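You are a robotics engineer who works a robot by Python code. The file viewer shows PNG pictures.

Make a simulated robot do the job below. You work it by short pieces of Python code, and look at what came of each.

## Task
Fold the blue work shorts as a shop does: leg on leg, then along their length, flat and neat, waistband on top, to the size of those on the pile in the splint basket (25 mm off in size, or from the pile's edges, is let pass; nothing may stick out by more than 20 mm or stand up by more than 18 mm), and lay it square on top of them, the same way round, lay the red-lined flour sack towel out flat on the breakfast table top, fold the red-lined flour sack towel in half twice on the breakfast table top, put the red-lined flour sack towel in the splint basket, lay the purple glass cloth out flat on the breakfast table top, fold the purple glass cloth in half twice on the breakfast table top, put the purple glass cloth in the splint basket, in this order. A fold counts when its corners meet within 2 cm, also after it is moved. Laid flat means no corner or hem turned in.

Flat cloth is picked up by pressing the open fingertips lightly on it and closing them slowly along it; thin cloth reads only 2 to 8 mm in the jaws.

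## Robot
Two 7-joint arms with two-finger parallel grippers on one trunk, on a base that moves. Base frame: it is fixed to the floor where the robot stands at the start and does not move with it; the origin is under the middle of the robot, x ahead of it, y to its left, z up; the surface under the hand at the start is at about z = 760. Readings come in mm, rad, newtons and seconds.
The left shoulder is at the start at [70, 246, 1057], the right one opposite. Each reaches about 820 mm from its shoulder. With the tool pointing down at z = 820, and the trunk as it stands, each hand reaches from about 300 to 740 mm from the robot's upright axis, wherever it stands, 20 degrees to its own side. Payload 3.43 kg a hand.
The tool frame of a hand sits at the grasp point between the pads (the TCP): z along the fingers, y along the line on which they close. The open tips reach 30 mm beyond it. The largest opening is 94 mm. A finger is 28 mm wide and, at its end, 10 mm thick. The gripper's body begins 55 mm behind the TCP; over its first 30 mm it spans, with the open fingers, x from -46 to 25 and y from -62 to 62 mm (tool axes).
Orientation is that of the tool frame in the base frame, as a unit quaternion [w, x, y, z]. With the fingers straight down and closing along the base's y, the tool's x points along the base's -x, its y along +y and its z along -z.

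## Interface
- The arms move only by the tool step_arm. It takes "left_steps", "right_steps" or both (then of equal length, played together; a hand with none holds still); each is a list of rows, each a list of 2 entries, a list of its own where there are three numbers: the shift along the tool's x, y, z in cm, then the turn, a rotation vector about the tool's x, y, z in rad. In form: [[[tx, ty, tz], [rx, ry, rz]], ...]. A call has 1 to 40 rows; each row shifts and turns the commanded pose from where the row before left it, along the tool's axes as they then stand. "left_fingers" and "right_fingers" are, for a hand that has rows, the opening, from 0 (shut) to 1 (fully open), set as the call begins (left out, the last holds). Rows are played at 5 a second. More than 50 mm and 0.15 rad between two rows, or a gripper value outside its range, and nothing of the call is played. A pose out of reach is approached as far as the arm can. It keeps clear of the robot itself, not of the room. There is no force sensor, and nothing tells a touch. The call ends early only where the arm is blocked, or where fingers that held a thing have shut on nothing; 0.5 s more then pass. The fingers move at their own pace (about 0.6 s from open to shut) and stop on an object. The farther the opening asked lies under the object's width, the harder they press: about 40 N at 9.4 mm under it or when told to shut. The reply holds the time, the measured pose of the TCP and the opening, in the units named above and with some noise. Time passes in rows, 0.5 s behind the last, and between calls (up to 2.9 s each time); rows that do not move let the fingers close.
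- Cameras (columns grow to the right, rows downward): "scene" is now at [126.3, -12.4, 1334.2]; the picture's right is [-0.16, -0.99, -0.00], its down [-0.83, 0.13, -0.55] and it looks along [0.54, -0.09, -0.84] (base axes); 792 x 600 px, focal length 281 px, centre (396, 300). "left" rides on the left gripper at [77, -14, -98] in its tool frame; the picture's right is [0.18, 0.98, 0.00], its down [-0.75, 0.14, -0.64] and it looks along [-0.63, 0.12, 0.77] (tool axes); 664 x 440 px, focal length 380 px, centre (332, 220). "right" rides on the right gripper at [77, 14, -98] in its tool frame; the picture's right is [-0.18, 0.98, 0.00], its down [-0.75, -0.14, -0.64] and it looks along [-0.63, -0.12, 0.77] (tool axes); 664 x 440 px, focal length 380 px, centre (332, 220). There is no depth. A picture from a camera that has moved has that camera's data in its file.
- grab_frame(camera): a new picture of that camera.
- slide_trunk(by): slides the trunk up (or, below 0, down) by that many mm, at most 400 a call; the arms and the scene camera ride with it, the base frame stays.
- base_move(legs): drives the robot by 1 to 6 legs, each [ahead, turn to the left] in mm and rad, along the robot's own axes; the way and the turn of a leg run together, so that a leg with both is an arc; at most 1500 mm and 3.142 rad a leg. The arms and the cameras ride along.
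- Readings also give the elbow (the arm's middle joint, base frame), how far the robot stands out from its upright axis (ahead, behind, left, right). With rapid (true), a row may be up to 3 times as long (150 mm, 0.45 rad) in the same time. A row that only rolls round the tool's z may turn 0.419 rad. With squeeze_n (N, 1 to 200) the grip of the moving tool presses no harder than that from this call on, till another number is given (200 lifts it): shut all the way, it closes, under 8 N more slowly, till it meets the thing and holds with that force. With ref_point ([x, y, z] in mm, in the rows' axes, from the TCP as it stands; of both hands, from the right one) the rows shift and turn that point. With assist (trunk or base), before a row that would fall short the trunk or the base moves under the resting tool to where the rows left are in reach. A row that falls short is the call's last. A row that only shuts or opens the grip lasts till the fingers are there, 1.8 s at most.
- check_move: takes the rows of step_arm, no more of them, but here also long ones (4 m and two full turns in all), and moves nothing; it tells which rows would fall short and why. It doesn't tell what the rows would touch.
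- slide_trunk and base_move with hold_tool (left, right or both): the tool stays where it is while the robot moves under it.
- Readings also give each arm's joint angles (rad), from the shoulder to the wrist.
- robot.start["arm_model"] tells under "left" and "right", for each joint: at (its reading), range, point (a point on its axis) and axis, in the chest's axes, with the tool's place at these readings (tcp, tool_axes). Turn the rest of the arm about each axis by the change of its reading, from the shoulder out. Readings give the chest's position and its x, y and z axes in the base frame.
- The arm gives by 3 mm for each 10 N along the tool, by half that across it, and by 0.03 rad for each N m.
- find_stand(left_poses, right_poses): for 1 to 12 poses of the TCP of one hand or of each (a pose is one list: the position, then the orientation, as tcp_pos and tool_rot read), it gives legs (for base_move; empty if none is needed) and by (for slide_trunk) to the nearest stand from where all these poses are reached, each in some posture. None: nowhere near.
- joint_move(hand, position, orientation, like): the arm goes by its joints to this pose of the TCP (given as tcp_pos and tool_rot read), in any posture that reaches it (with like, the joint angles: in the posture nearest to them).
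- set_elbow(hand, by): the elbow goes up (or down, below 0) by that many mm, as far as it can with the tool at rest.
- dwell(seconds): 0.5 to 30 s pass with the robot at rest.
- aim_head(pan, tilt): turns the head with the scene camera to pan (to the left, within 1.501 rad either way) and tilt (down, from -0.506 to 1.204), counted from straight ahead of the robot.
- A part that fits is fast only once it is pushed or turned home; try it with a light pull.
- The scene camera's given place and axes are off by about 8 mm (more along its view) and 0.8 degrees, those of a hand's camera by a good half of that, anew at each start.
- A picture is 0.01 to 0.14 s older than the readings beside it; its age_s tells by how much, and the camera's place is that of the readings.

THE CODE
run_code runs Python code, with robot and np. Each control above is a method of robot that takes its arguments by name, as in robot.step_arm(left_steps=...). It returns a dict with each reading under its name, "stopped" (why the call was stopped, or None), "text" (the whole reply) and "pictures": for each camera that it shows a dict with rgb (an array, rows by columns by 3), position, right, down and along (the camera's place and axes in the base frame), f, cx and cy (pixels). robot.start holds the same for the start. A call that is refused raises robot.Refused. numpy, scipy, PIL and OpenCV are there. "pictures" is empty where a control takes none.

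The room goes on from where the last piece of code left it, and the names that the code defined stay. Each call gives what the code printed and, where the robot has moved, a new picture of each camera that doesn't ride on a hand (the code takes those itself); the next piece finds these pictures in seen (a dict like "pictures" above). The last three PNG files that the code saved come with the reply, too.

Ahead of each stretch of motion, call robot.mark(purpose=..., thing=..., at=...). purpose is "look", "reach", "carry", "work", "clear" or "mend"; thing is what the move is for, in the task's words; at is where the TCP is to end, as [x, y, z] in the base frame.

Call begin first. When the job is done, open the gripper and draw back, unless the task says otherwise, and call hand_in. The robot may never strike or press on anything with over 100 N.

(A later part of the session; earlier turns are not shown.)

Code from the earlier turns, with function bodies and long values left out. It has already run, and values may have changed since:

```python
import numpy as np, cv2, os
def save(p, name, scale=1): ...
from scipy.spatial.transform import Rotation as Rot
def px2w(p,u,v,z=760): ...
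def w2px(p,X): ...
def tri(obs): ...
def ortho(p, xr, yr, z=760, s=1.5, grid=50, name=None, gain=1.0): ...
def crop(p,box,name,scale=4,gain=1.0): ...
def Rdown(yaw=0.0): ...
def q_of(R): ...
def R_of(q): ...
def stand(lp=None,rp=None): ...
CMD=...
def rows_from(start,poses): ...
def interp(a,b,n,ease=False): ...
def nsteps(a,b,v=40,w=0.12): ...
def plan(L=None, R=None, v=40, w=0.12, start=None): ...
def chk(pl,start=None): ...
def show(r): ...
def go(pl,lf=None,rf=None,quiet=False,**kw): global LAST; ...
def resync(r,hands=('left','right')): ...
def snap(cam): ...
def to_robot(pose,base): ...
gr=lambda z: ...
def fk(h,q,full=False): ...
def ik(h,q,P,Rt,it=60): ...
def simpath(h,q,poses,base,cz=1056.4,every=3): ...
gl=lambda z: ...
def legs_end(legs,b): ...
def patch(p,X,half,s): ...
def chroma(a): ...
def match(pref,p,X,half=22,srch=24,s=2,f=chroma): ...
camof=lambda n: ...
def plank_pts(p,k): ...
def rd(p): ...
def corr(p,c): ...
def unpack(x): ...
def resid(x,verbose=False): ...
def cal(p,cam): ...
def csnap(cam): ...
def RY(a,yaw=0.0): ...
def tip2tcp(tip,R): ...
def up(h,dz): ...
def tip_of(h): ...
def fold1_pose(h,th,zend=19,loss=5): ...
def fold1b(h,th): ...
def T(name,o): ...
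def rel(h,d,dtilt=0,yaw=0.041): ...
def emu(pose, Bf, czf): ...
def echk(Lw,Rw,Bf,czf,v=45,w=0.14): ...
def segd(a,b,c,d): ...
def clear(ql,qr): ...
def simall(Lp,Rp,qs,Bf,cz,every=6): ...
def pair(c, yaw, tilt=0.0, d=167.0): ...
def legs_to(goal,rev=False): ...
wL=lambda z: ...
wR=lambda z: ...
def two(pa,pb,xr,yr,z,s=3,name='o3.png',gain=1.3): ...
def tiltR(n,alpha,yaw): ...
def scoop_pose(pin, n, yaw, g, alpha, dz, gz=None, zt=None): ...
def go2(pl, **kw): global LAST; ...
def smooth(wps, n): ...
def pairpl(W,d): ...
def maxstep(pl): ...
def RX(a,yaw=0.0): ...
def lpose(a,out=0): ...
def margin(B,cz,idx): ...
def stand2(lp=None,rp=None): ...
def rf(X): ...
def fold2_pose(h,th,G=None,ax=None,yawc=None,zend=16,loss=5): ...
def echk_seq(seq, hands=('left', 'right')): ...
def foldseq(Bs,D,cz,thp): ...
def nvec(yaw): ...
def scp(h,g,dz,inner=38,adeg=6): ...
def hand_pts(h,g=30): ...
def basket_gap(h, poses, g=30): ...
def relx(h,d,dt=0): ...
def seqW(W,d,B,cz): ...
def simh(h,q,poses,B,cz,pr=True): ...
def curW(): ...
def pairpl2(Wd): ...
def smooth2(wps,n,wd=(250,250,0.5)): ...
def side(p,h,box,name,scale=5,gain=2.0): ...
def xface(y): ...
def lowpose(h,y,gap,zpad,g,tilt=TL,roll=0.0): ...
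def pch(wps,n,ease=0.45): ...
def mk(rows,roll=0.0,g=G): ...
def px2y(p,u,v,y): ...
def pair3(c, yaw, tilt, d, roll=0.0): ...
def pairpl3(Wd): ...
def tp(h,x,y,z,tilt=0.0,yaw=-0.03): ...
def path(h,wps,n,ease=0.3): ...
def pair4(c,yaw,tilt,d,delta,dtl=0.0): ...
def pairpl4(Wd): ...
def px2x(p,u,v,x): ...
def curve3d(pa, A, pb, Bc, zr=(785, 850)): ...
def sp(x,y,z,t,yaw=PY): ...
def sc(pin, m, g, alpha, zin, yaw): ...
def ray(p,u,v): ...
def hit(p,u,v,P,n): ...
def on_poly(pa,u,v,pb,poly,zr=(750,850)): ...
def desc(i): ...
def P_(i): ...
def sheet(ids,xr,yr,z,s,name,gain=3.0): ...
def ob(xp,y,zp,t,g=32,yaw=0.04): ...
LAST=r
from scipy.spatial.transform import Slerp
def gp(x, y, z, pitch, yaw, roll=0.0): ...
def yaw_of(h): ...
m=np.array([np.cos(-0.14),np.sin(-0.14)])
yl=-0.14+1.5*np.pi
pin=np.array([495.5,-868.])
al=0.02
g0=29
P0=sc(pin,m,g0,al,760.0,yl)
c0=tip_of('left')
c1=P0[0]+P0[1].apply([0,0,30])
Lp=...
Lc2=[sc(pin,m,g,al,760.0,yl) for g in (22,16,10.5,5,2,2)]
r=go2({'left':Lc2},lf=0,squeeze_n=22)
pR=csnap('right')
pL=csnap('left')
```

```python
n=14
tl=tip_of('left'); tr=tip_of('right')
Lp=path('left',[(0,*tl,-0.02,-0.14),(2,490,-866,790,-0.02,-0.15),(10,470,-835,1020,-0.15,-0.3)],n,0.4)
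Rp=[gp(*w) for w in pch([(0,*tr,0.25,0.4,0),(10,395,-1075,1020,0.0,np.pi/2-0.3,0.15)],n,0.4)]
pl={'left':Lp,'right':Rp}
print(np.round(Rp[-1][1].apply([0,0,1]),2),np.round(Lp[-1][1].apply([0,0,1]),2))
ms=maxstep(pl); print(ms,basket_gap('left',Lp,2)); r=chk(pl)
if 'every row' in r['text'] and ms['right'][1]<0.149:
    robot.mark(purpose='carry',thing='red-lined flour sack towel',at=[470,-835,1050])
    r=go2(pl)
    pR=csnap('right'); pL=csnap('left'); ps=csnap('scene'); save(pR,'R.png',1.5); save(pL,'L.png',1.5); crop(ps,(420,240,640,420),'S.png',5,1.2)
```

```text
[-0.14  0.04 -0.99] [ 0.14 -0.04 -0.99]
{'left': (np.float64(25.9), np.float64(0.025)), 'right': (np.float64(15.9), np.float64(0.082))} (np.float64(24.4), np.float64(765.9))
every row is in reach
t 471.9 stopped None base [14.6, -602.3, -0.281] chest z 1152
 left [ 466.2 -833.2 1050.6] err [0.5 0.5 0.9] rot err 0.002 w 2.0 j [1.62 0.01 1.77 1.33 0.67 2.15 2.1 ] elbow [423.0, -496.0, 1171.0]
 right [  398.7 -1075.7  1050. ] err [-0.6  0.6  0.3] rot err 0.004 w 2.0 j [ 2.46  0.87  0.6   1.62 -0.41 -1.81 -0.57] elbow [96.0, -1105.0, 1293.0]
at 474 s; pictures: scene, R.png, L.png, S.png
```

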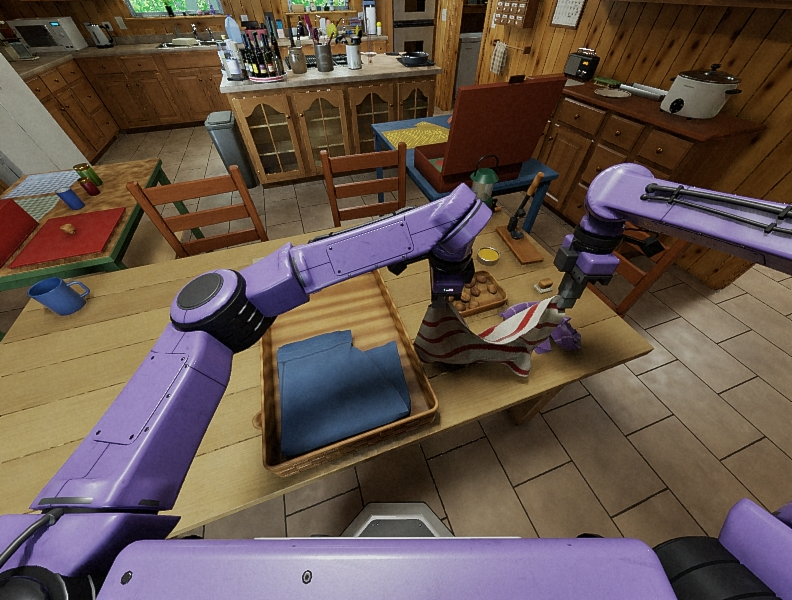

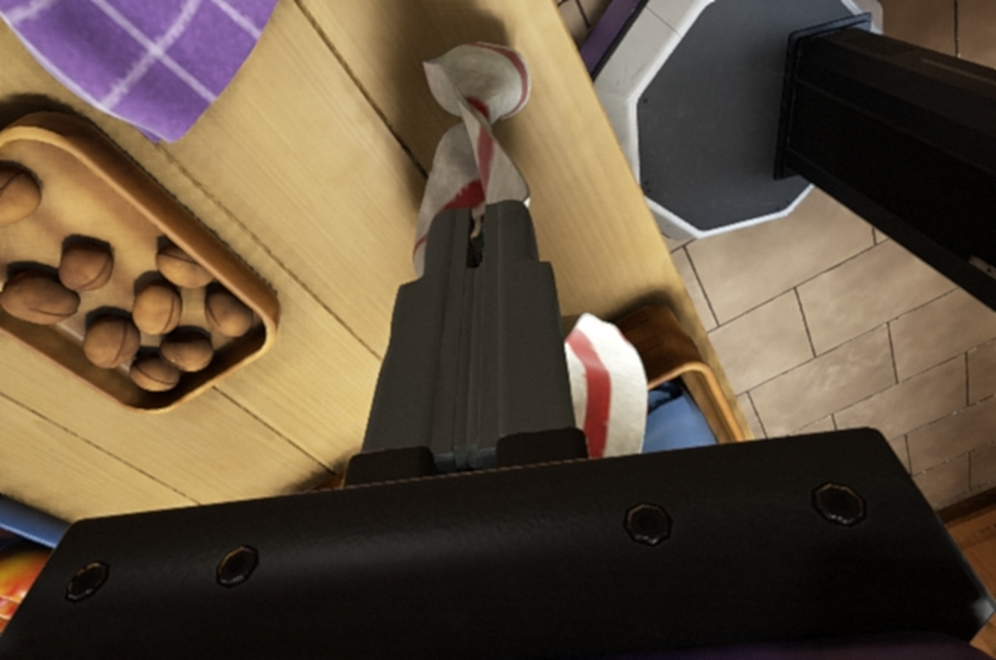

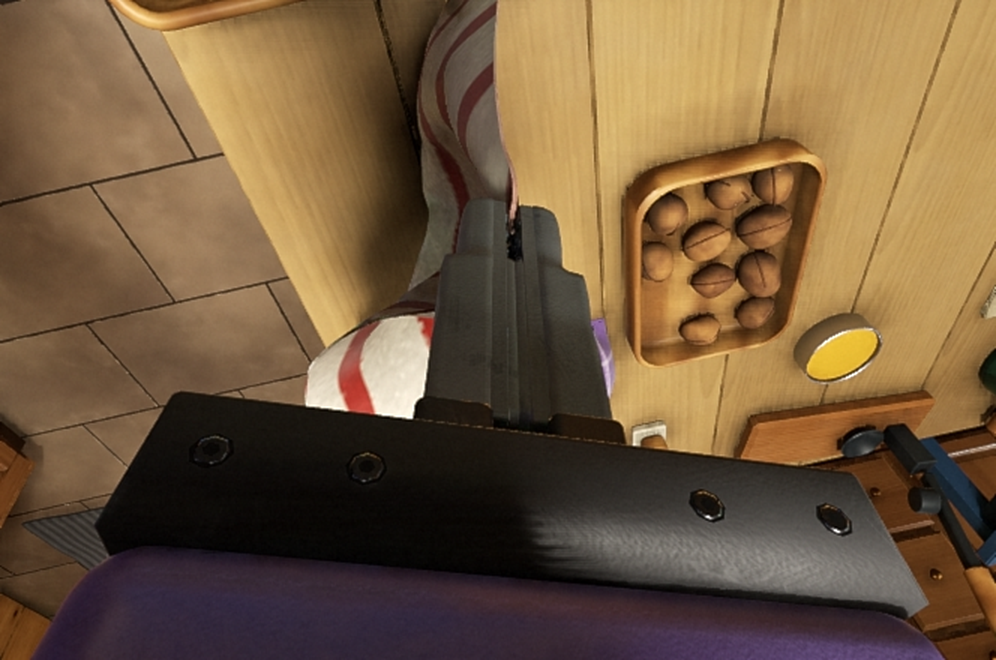

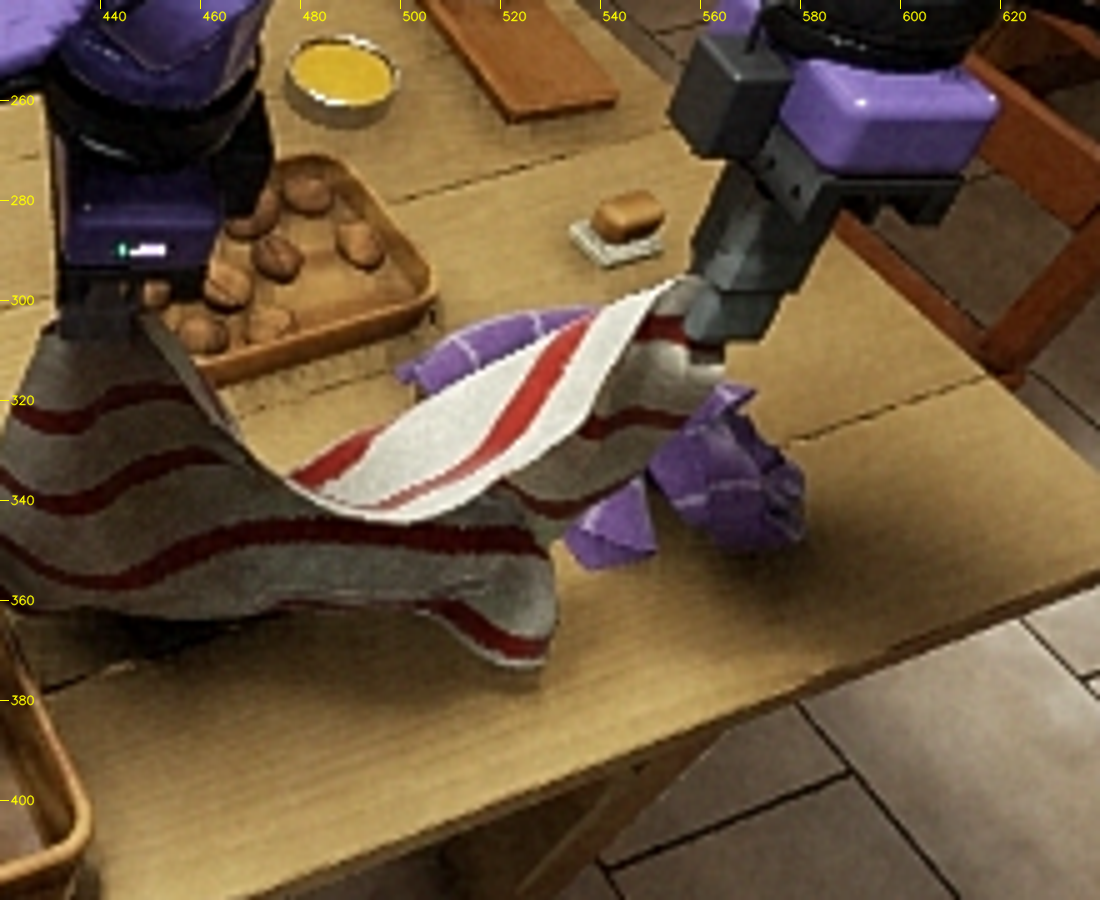

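```python
tl=tip_of('left'); tr=tip_of('right'); e=(tr-tl)/np.linalg.norm(tr-tl); nrm=np.cross(e,[0,0,1.])
pts=[(449,302),(458,315),(468,329),(478,338),(490,343),(501,344),(513,340),(527,331),(538,321),(547,305),(556,295)]
for off in (0,-30):
    X=np.array([hit(ps,*uv,tl+np.array([off*np.sin(np.pi*i/(len(pts)-1)),0,0]),nrm) for i,uv in enumerate(pts)])
    print(off,np.round(X).tolist(),np.linalg.norm(np.diff(X,axis=0),axis=1).sum())
print(np.linalg.norm(tl-tr))
```

```text
0 [[464.0, -853.0, 1027.0], [457.0, -877.0, 985.0], [448.0, -906.0, 935.0], [439.0, -934.0, 899.0], [429.0, -966.0, 878.0], [421.0, -992.0, 874.0], [414.0, -1014.0, 892.0], [408.0, -1033.0, 930.0], [405.0, -1044.0, 967.0], [405.0, -1042.0, 1021.0], [404.0, -1047.0, 1051.0]] 415.7237335838339
-30 [[464.0, -853.0, 1027.0], [449.0, -871.0, 996.0], [434.0, -894.0, 958.0], [420.0, -917.0, 934.0], [408.0, -943.0, 920.0], [399.0, -966.0, 919.0], [394.0, -988.0, 933.0], [391.0, -1010.0, 962.0], [393.0, -1026.0, 989.0], [399.0, -1033.0, 1031.0], [404.0, -1047.0, 1051.0]] 340.4522092077466
251.44581921360316
at 474 s; pictures: none, as the robot has not moved
```

```python
def blend(h,target,n,via=None,ease=0.4):
    # smooth tip path from the commanded pose through optional tip waypoints [(t,x,y,z)] (t in 0..1) to a target pose; orientation by slerp
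    t0=tip_of(h); t1=target[0]+target[1].apply([0,0,30.])
    W=pch([(0,*t0,0)]+[(v[0],*v[1:4],v[4] if len(v)>4 else v[0]) for v in (via or [])]+[(1,*t1,1)],n,ease)
    sl=Slerp([0,1],Rot.concatenate([CMD[h][1],target[1]]))
    return [tip2tcp(w[:3],sl(float(np.clip(w[3],0,1)))) for w in W]
b=LAST['robot x, y, heading']; hd=b[2]
c=np.array([b[0]+490*np.cos(hd-0.12),b[1]+490*np.sin(hd-0.12),1200])
A,Bq=pair(c,hd,-0.65,d=312)
n=14
pl={'left':blend('left',A,n,[(0.55,485,-770,1170)]),'right':blend('right',Bq,n,[(0.55,405,-1050,1170)])}
print([round(float(np.linalg.norm((l[0]+l[1].apply([0,0,30]))-(r_[0]+r_[1].apply([0,0,30]))))) for l,r_ in zip(pl['left'],pl['right'])])
ms=maxstep(pl); print(ms); r=chk(pl)
if 'every row' in r['text'] and max(ms['right'][1],ms['left'][1])<0.149:
    r=go2(pl)
    pR=csnap('right'); pL=csnap('left'); ps=csnap('scene'); save(pR,'R.png',1.5); save(pL,'L.png',1.5)
```

```text
[253, 256, 260, 265, 271, 279, 287, 294, 300, 304, 307, 309, 310, 312]
{'left': (np.float64(24.9), np.float64(0.044)), 'right': (np.float64(23.9), np.float64(0.07))}
every row is in reach
t 477.3 stopped None base [14.6, -602.3, -0.281] chest z 1152
 left [ 492.3 -638.5 1223.7] err [ 0.8  0.1 -0.2] rot err 0.004 w 2.0 j [1.93 0.68 1.9  2.01 0.62 2.25 2.04] elbow [413.0, -298.0, 1245.0]
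 right [ 404.2 -939.2 1223.8] err [-0.8 -0.8 -0.1] rot err 0.004 w 2.0 j [ 2.71  1.    1.06  2.12 -0.9  -1.64 -0.05] elbow [35.0, -1108.0, 1307.0]
at 478 s; pictures: scene, R.png, L.png
```

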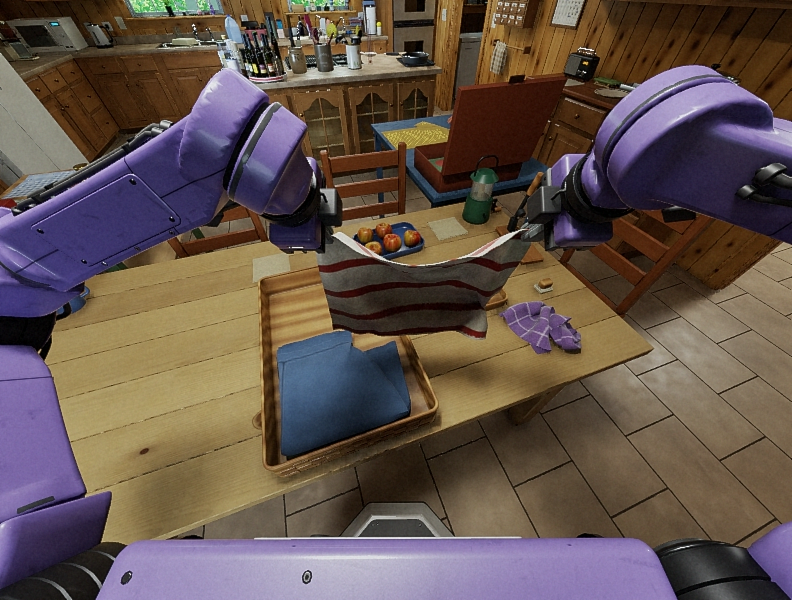

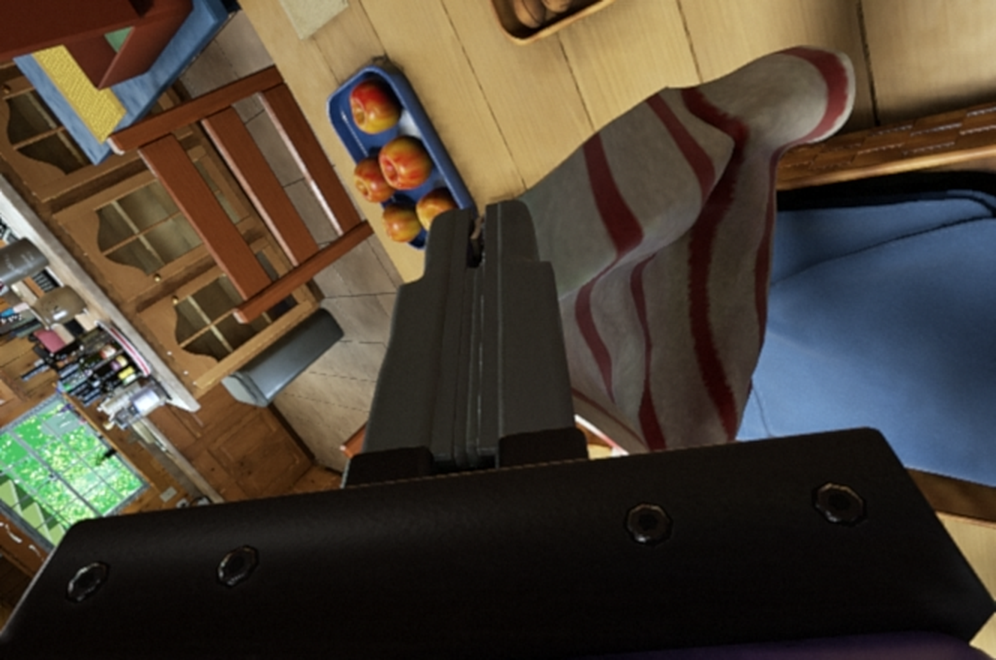

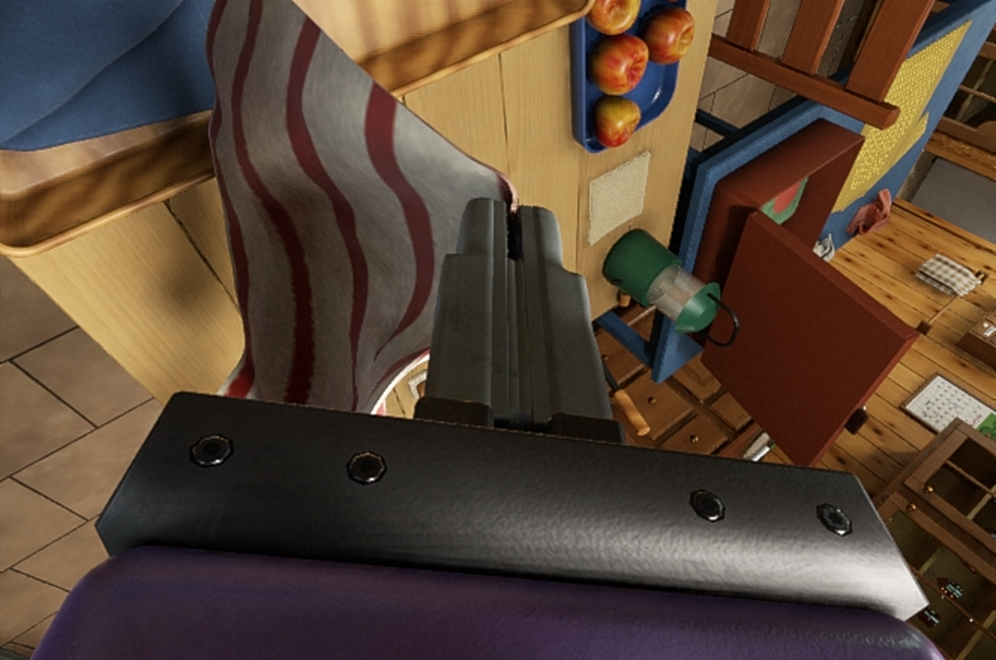

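```python
legs=legs_to((-90,-40,0.045)); print(legs)
robot.mark(purpose='carry',thing='red-lined flour sack towel',at=[400,-100,1220])
r=robot.base_move(legs=legs); LAST=r; resync(r); show(r)
pR=csnap('right'); pL=csnap('left'); ps=csnap('scene'); crop(ps,(280,190,580,380),'S.png',4,1.4)
print(tip_of('left'),tip_of('right'))
```

```text
[[0.0, 2.0357157983946177], [571.9461950218744, 0.0], [0.0, -1.7097157983946172]]
t 490.4 stopped None base [-113.9, -60.9, 0.121] chest z 1152
 left [ 338.9   98.4 1223.8] err [0. 0. 0.] rot err 0.000 w 2.0 j [1.93 0.68 1.9  2.01 0.62 2.25 2.04] elbow [132.0, 380.0, 1245.0]
 right [ 375.7 -212.3 1224.2] err [0. 0. 0.] rot err 0.000 w 2.0 j [ 2.68  1.01  1.09  2.11 -0.9  -1.66 -0.04] elbow [105.0, -515.0, 1304.0]
[ 356.82525422  100.53214105 1199.83879728] [ 393.62968106 -210.19439062 1200.23976322]
at 491 s; pictures: scene, S.png
```

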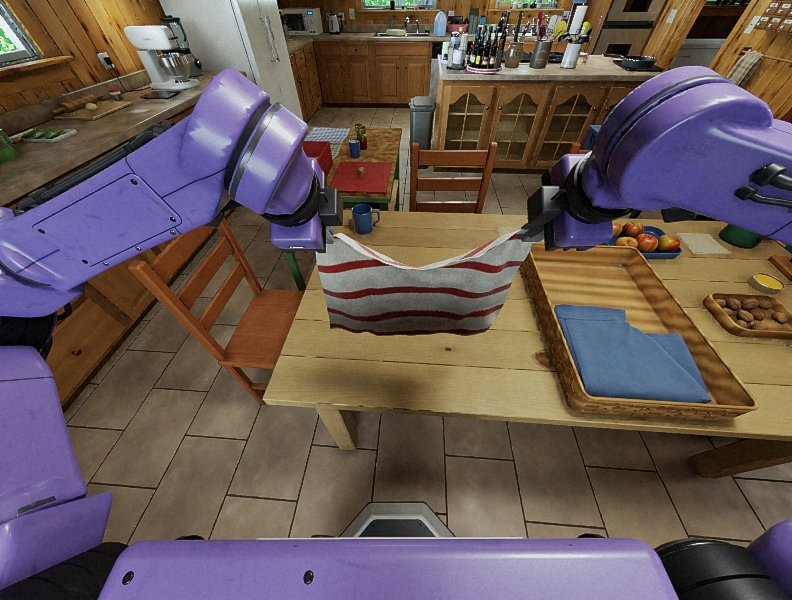

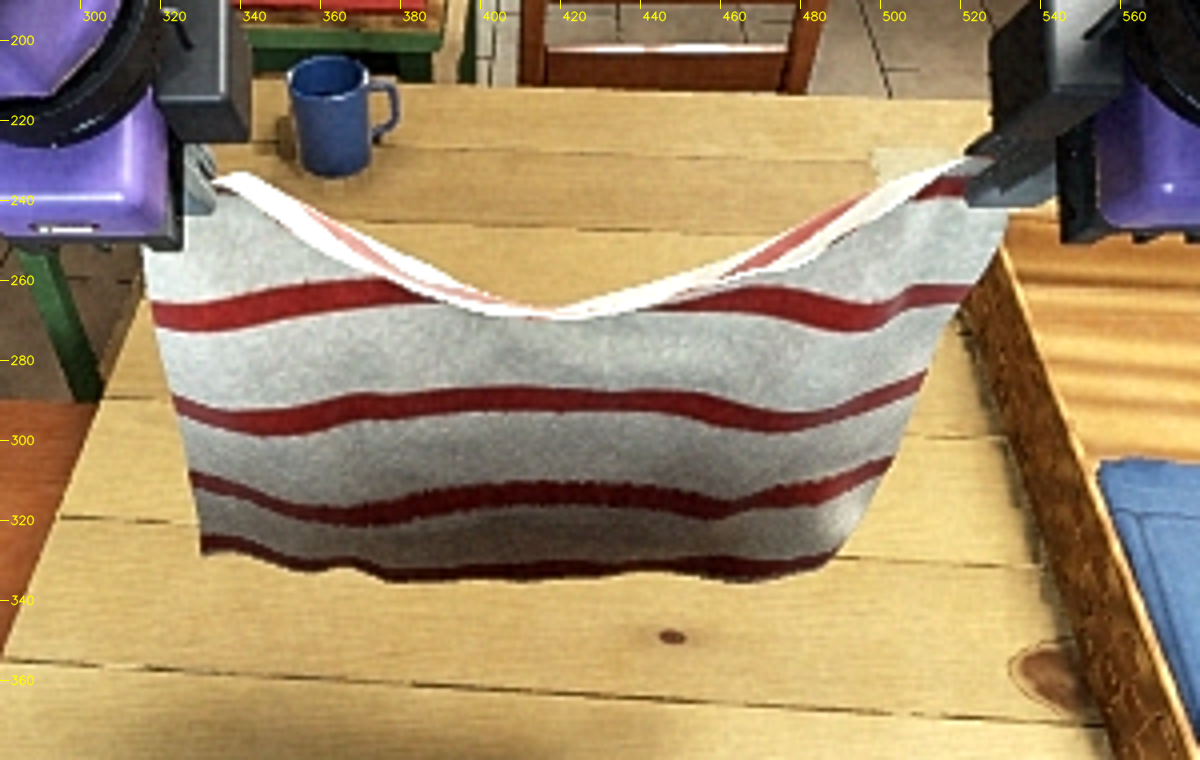

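```python
YT=0.0455; YC=-100.
def tb(u,v):
    # table coordinates: u from the front face, v along it from YC
    return np.array([xface(YC)+u*np.cos(YT)-v*np.sin(YT),YC+u*np.sin(YT)+v*np.cos(YT)])
A,Bq=pair((*tb(400,0),1075),YT,-0.65,d=344)
n=12
pl={'left':blend('left',A,n),'right':blend('right',Bq,n)}
ms=maxstep(pl); print(ms); r=chk(pl)
if 'every row' in r['text'] and max(ms['right'][1],ms['left'][1])<0.149:
    robot.mark(purpose='work',thing='red-lined flour sack towel',at=[*map(float,np.round(tb(45,0))),800])
    r=go2(pl)
    pR=csnap('right'); pL=csnap('left'); ps=csnap('scene'); crop(ps,(330,190,560,350),'S.png',5,1.3); save(pR,'R.png',1.5); save(pL,'L.png',1.5)
```

```text
{'left': (np.float64(33.9), np.float64(0.008)), 'right': (np.float64(32.2), np.float64(0.007))}
every row is in reach
t 494.1 stopped None base [-113.9, -60.9, 0.121] chest z 1152
 left [ 647.2   88.9 1099.4] err [-0.7 -0.3  0.5] rot err 0.005 w 2.0 j [ 1.66 -0.06  1.9   0.46  0.63  1.41  1.62] elbow [217.0, 181.0, 1185.0]
 right [ 663.4 -253.7 1099.1] err [-0.1  0.8  0.2] rot err 0.004 w 2.0 j [ 2.    0.56  1.09  1.04 -1.16 -1.15 -0.69] elbow [244.0, -399.0, 1246.0]
at 496 s; pictures: scene, S.png, R.png, L.png
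```

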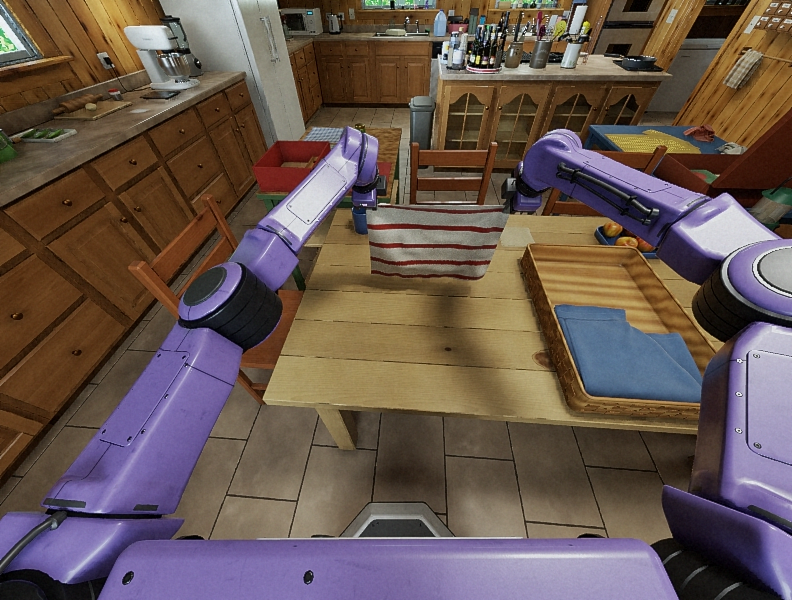

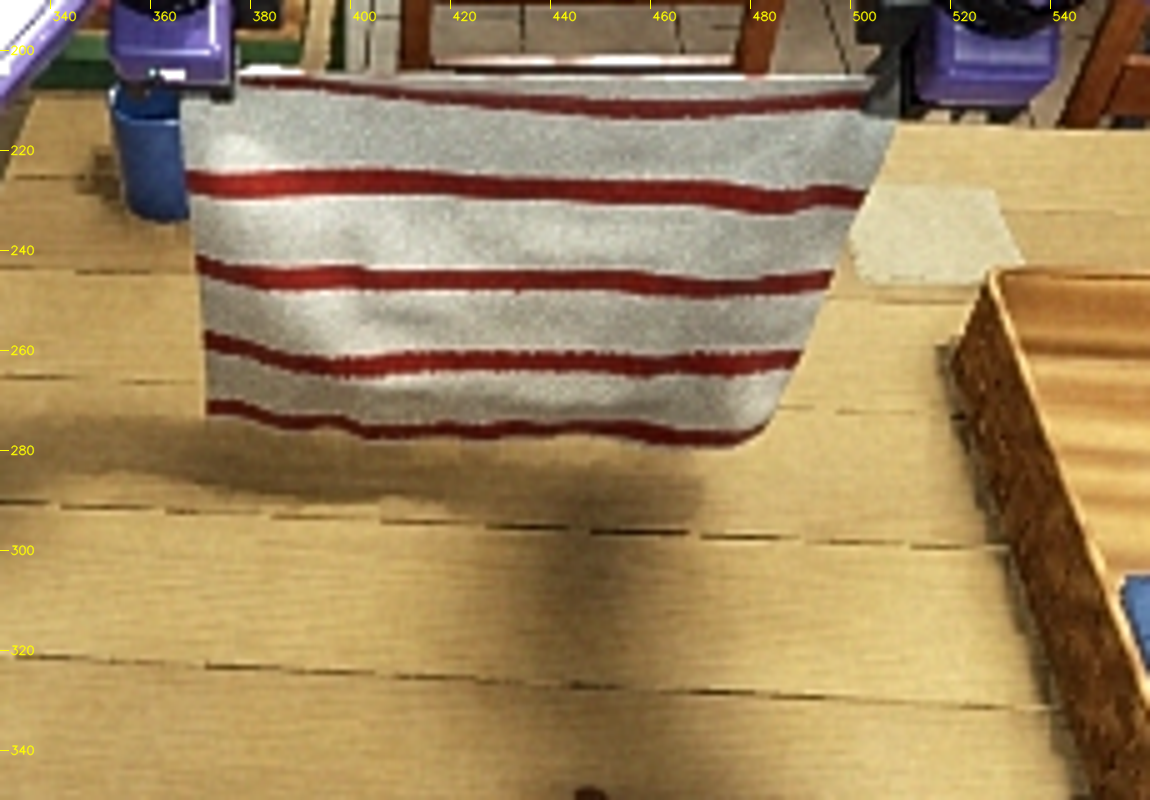

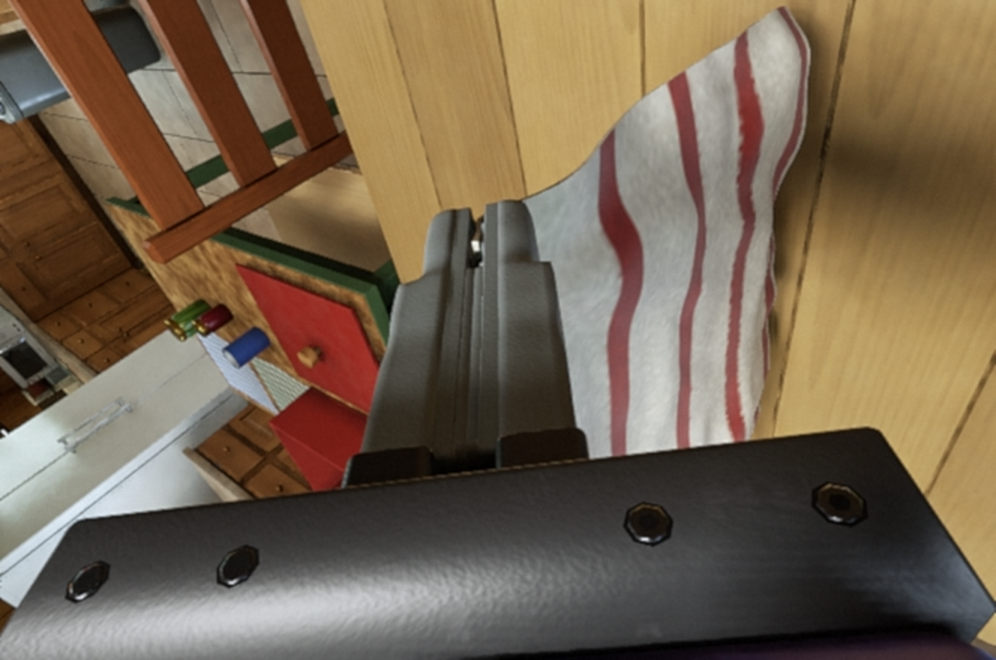

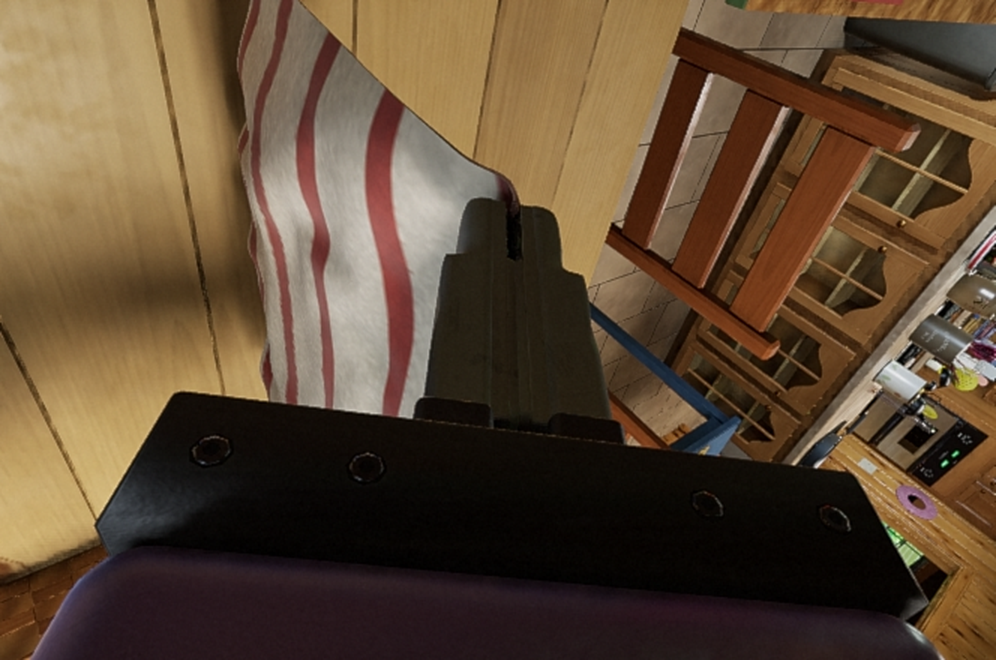

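```python
r=robot.base_move(legs=[[24,-0.095]],hold_tool='both'); LAST=r; show(r); resync(r)
def lay(W,n,ease=0.4,v=0.0):
    # rows: t,u,z,tilt,d
    return pairpl2([(*tb(w[0],v),w[1],YT,w[2],w[3]) for w in pch(W,n,ease)])
n=20
pl=lay([(0,400,1075,-0.65,342),(1.6,374,1012,-0.65,340),(4,300,930,-0.65,339),(6.4,210,855,-0.65,339),(8.5,118,802,-0.63,339),(10,46,777,-0.6,339)],n)
ms=maxstep(pl); print(ms); r=chk(pl)
```

```text
t 499.1 stopped None base [-87.4, -62.1, 0.028] chest z 1153
 left [ 647.2   90.2 1099.5] err [-0.7  1.   0.6] rot err 0.002 w 2.0 j [1.6  0.31 1.84 1.01 0.56 1.58 1.81] elbow [257.0, 260.0, 1170.0]
 right [ 663.8 -252.6 1098.7] err [ 0.3  1.9 -0.2] rot err 0.007 w 2.0 j [ 1.97  0.47  1.13  1.05 -1.17 -1.14 -0.68] elbow [245.0, -403.0, 1247.0]
{'left': (np.float64(30.2), np.float64(0.008)), 'right': (np.float64(30.2), np.float64(0.008))}
every row is in reach
at 500 s; pictures: scene
```

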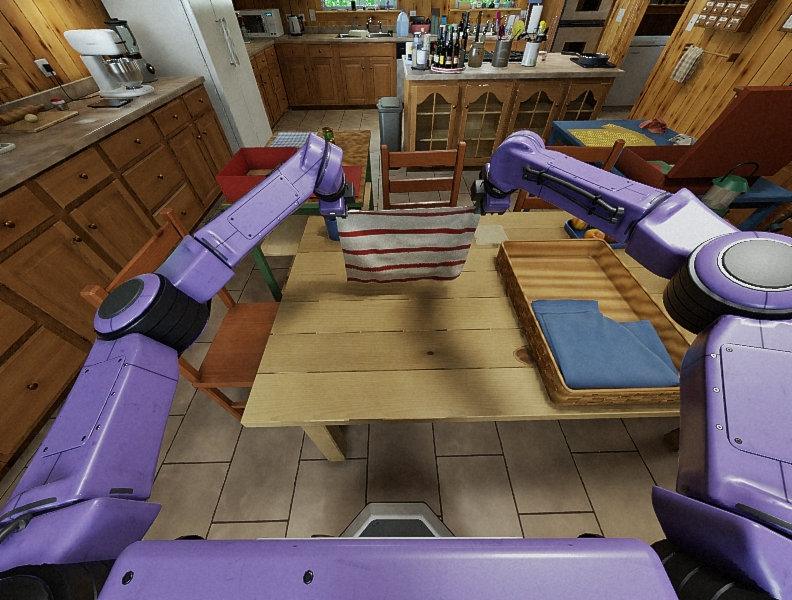

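```python
bg=basket_gap('right',pl['right'],2); print(bg)
if bg[0]>12:
    r=go2(pl)
    pR=csnap('right'); pL=csnap('left'); ps=csnap('scene'); save(pR,'R.png',1.5); save(pL,'L.png',1.5); ortho(ps,(240,680),(-340,140),z=759,s=2.2,name='o.png',gain=1.1)
```

```text
(np.float64(70.3), np.float64(771.9))
t 504.2 stopped None base [-87.4, -62.1, 0.028] chest z 1152
 left [295.2  69.3 802.1] err [-0.4 -1.3  0.3] rot err 0.005 w 2.0 j [ 1.    0.83  1.4   2.29 -0.25  1.73  2.7 ] elbow [150.0, 389.1, 1031.0]
 right [ 311.  -267.8  801.5] err [ 0.   0.2 -0.3] rot err 0.006 w 2.0 j [ 1.71  1.07  0.66  2.38 -2.52 -1.23  0.58] elbow [153.0, -543.0, 1151.0]
at 504 s; pictures: scene, R.png, L.png, o.png
```

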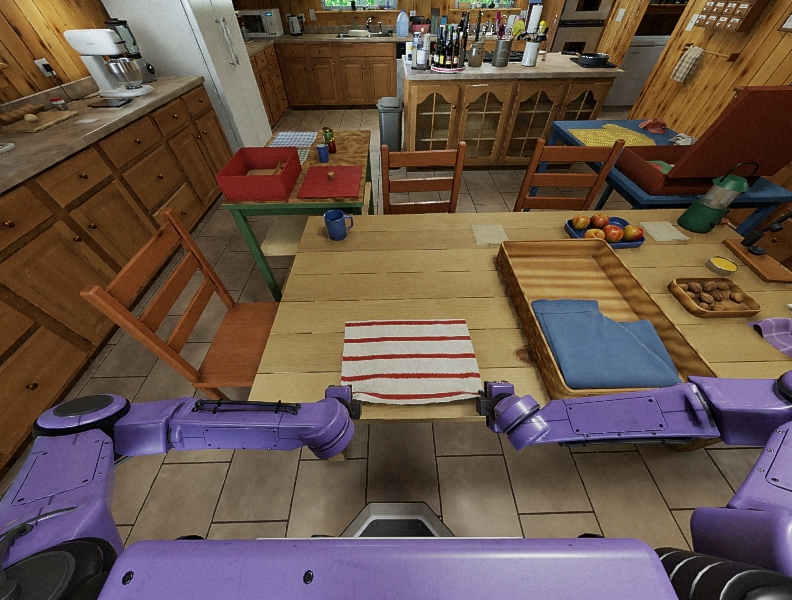

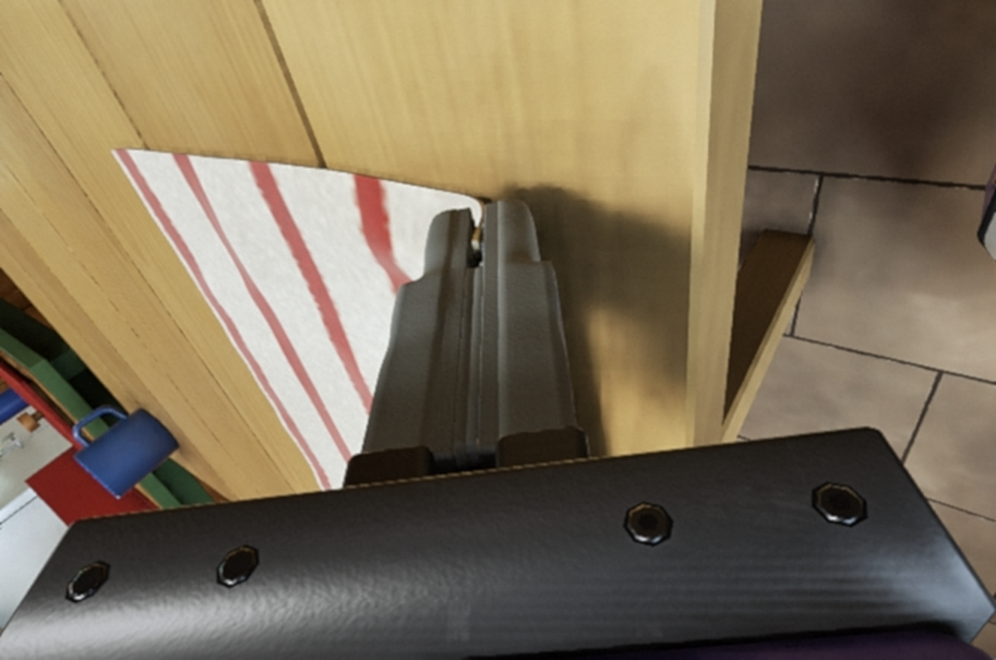

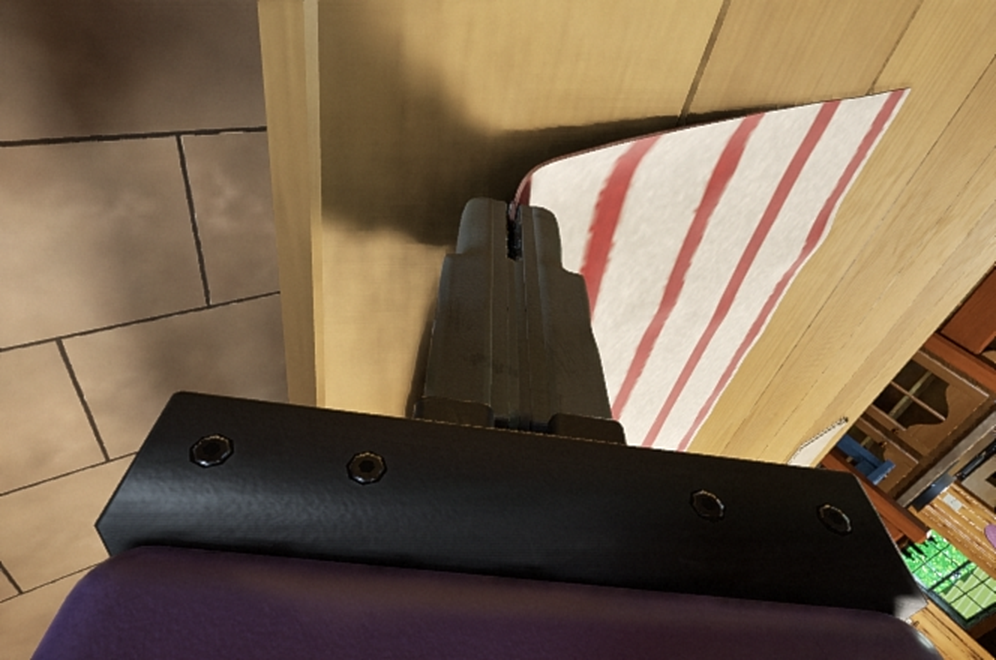

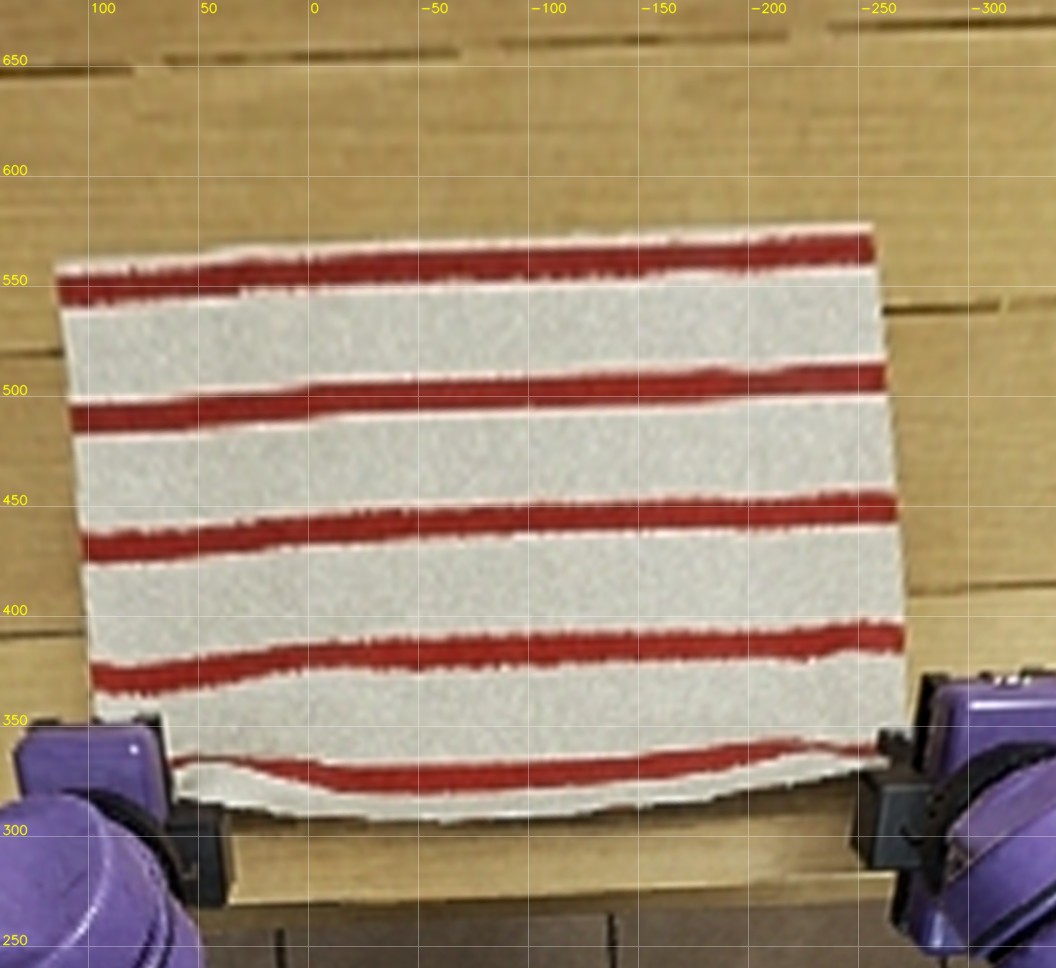

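```python
n=12
pl=lay([(0,46,777,-0.6,339),(1.6,45,778,-0.6,339),(4.2,27,802,-0.52,341),(6.8,45,832,-0.3,343),(10,125,845,-0.12,344)],n,0.15)
ms=maxstep(pl); print(ms,basket_gap('right',pl['right'],30)); r=chk(pl)
if 'every row' in r['text'] and max(ms['right'][1],ms['left'][1])<0.149:
    robot.mark(purpose='clear',thing='red-lined flour sack towel',at=[*map(float,np.round(tb(125,0))),875])
    r=go2(pl,lf=29/94,rf=29/94,squeeze_n=200)
    pR=csnap('right'); pL=csnap('left'); ps=csnap('scene'); save(pR,'R.png',1.5); save(pL,'L.png',1.5); ortho(ps,(240,680),(-340,140),z=759,s=2.2,name='o.png',gain=1.1)
```

```text
{'left': (np.float64(25.6), np.float64(0.087)), 'right': (np.float64(25.6), np.float64(0.087))} (np.float64(79.9), np.float64(764.3))
every row is in reach
t 507.5 stopped None base [-87.4, -62.1, 0.028] chest z 1153
 left [387.6  76.8 874.5] err [-0.1 -0.5 -0.3] rot err 0.004 w 29.2 j [1.22 0.72 1.7  1.88 0.61 1.83 2.17] elbow [195.0, 365.0, 1076.0]
 right [ 403.2 -265.8  874.7] err [-0.2  0.5 -0.1] rot err 0.004 w 28.9 j [ 1.96  0.86  0.85  1.94 -1.25 -1.21 -0.24] elbow [192.0, -502.0, 1213.0]
at 508 s; pictures: scene, R.png, L.png, o.png
```

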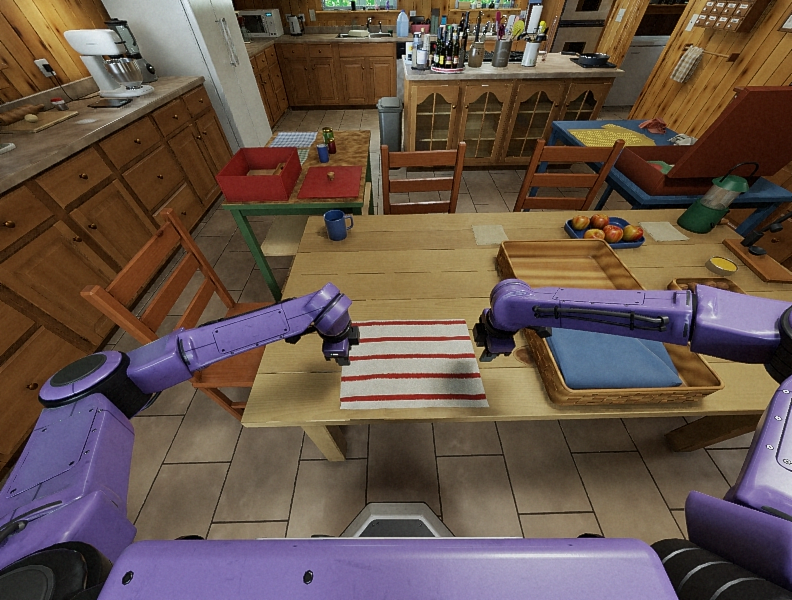

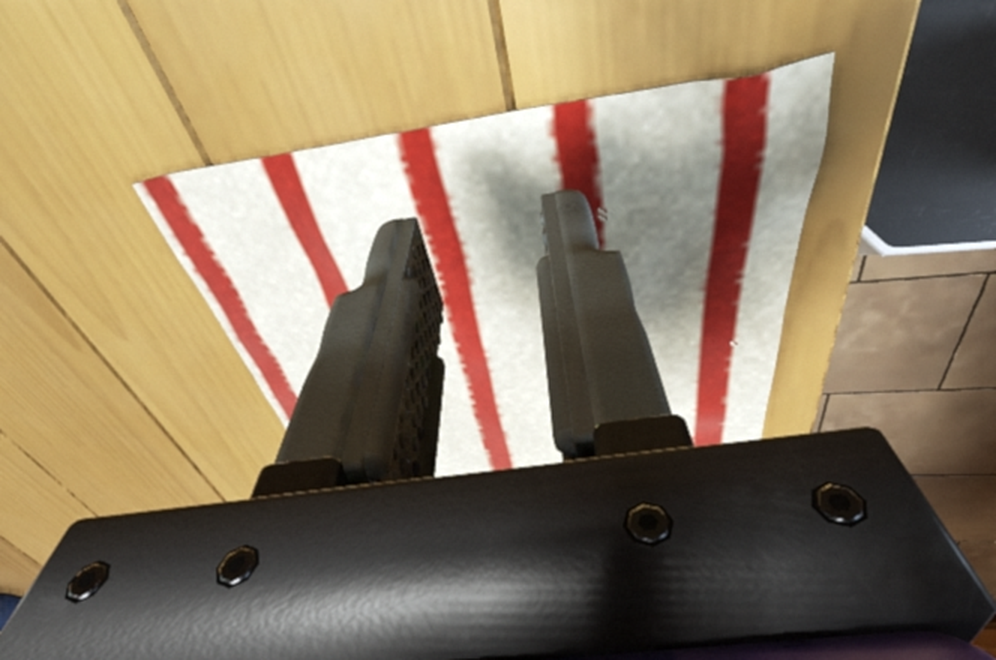

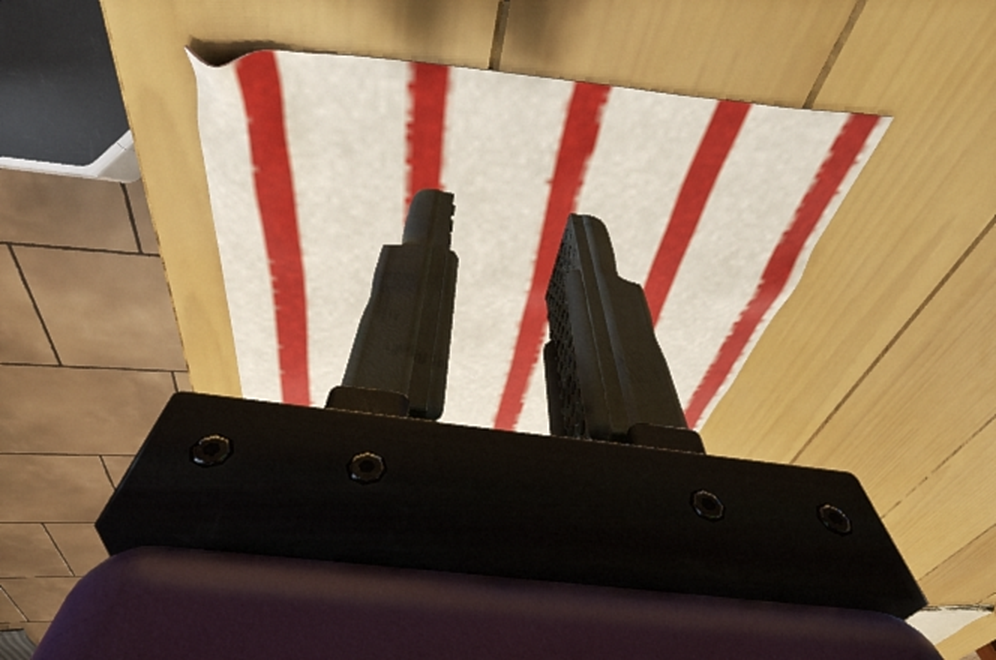

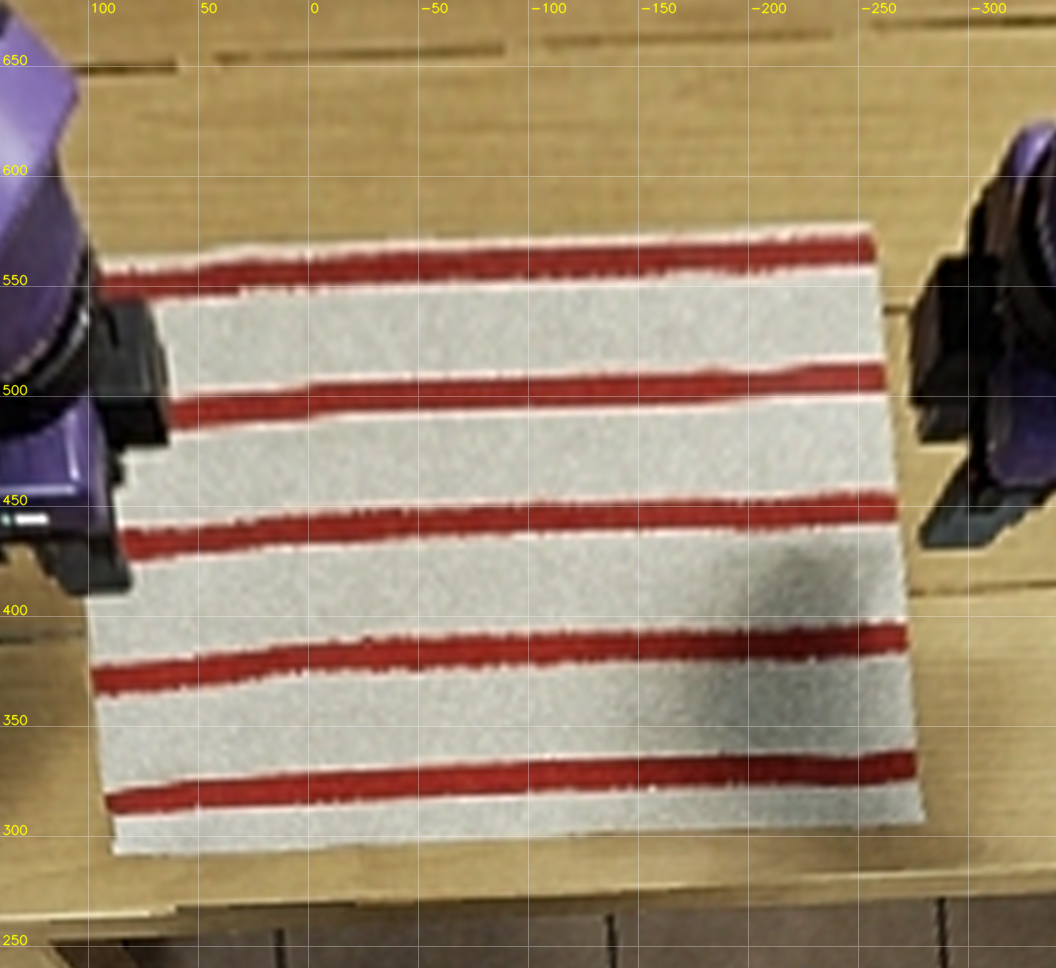

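```python
NL=px2w(pL,124,31,760); FL=px2w(pL,595,78,759); NR=px2w(pR,556,35,759); FR=px2w(pR,89,122.5,759)
for k,v in dict(NL=NL,FL=FL,NR=NR,FR=FR).items(): print(k,np.round(v,1))
print(np.linalg.norm(FL-NL),np.linalg.norm(FR-NR),np.linalg.norm(FL-FR),np.linalg.norm(NL-NR))
print('bump',np.round(px2y(pL,143,44,NL[1]+1),1))
two(pL,pR,(270,600),(-300,130),759,s=1.6,name='o.png',gain=1.0)
```

```text
NL [290.2  86.6 760. ]
FL [559.6 113.6 759. ]
NR [ 305.1 -279.8  759. ]
FR [ 576.2 -255.8  759. ]
270.775533444323 272.1927216195732 369.815153448761 366.64171074178006
bump [302.8  87.6 775.8]
at 508 s; pictures: o.png
```

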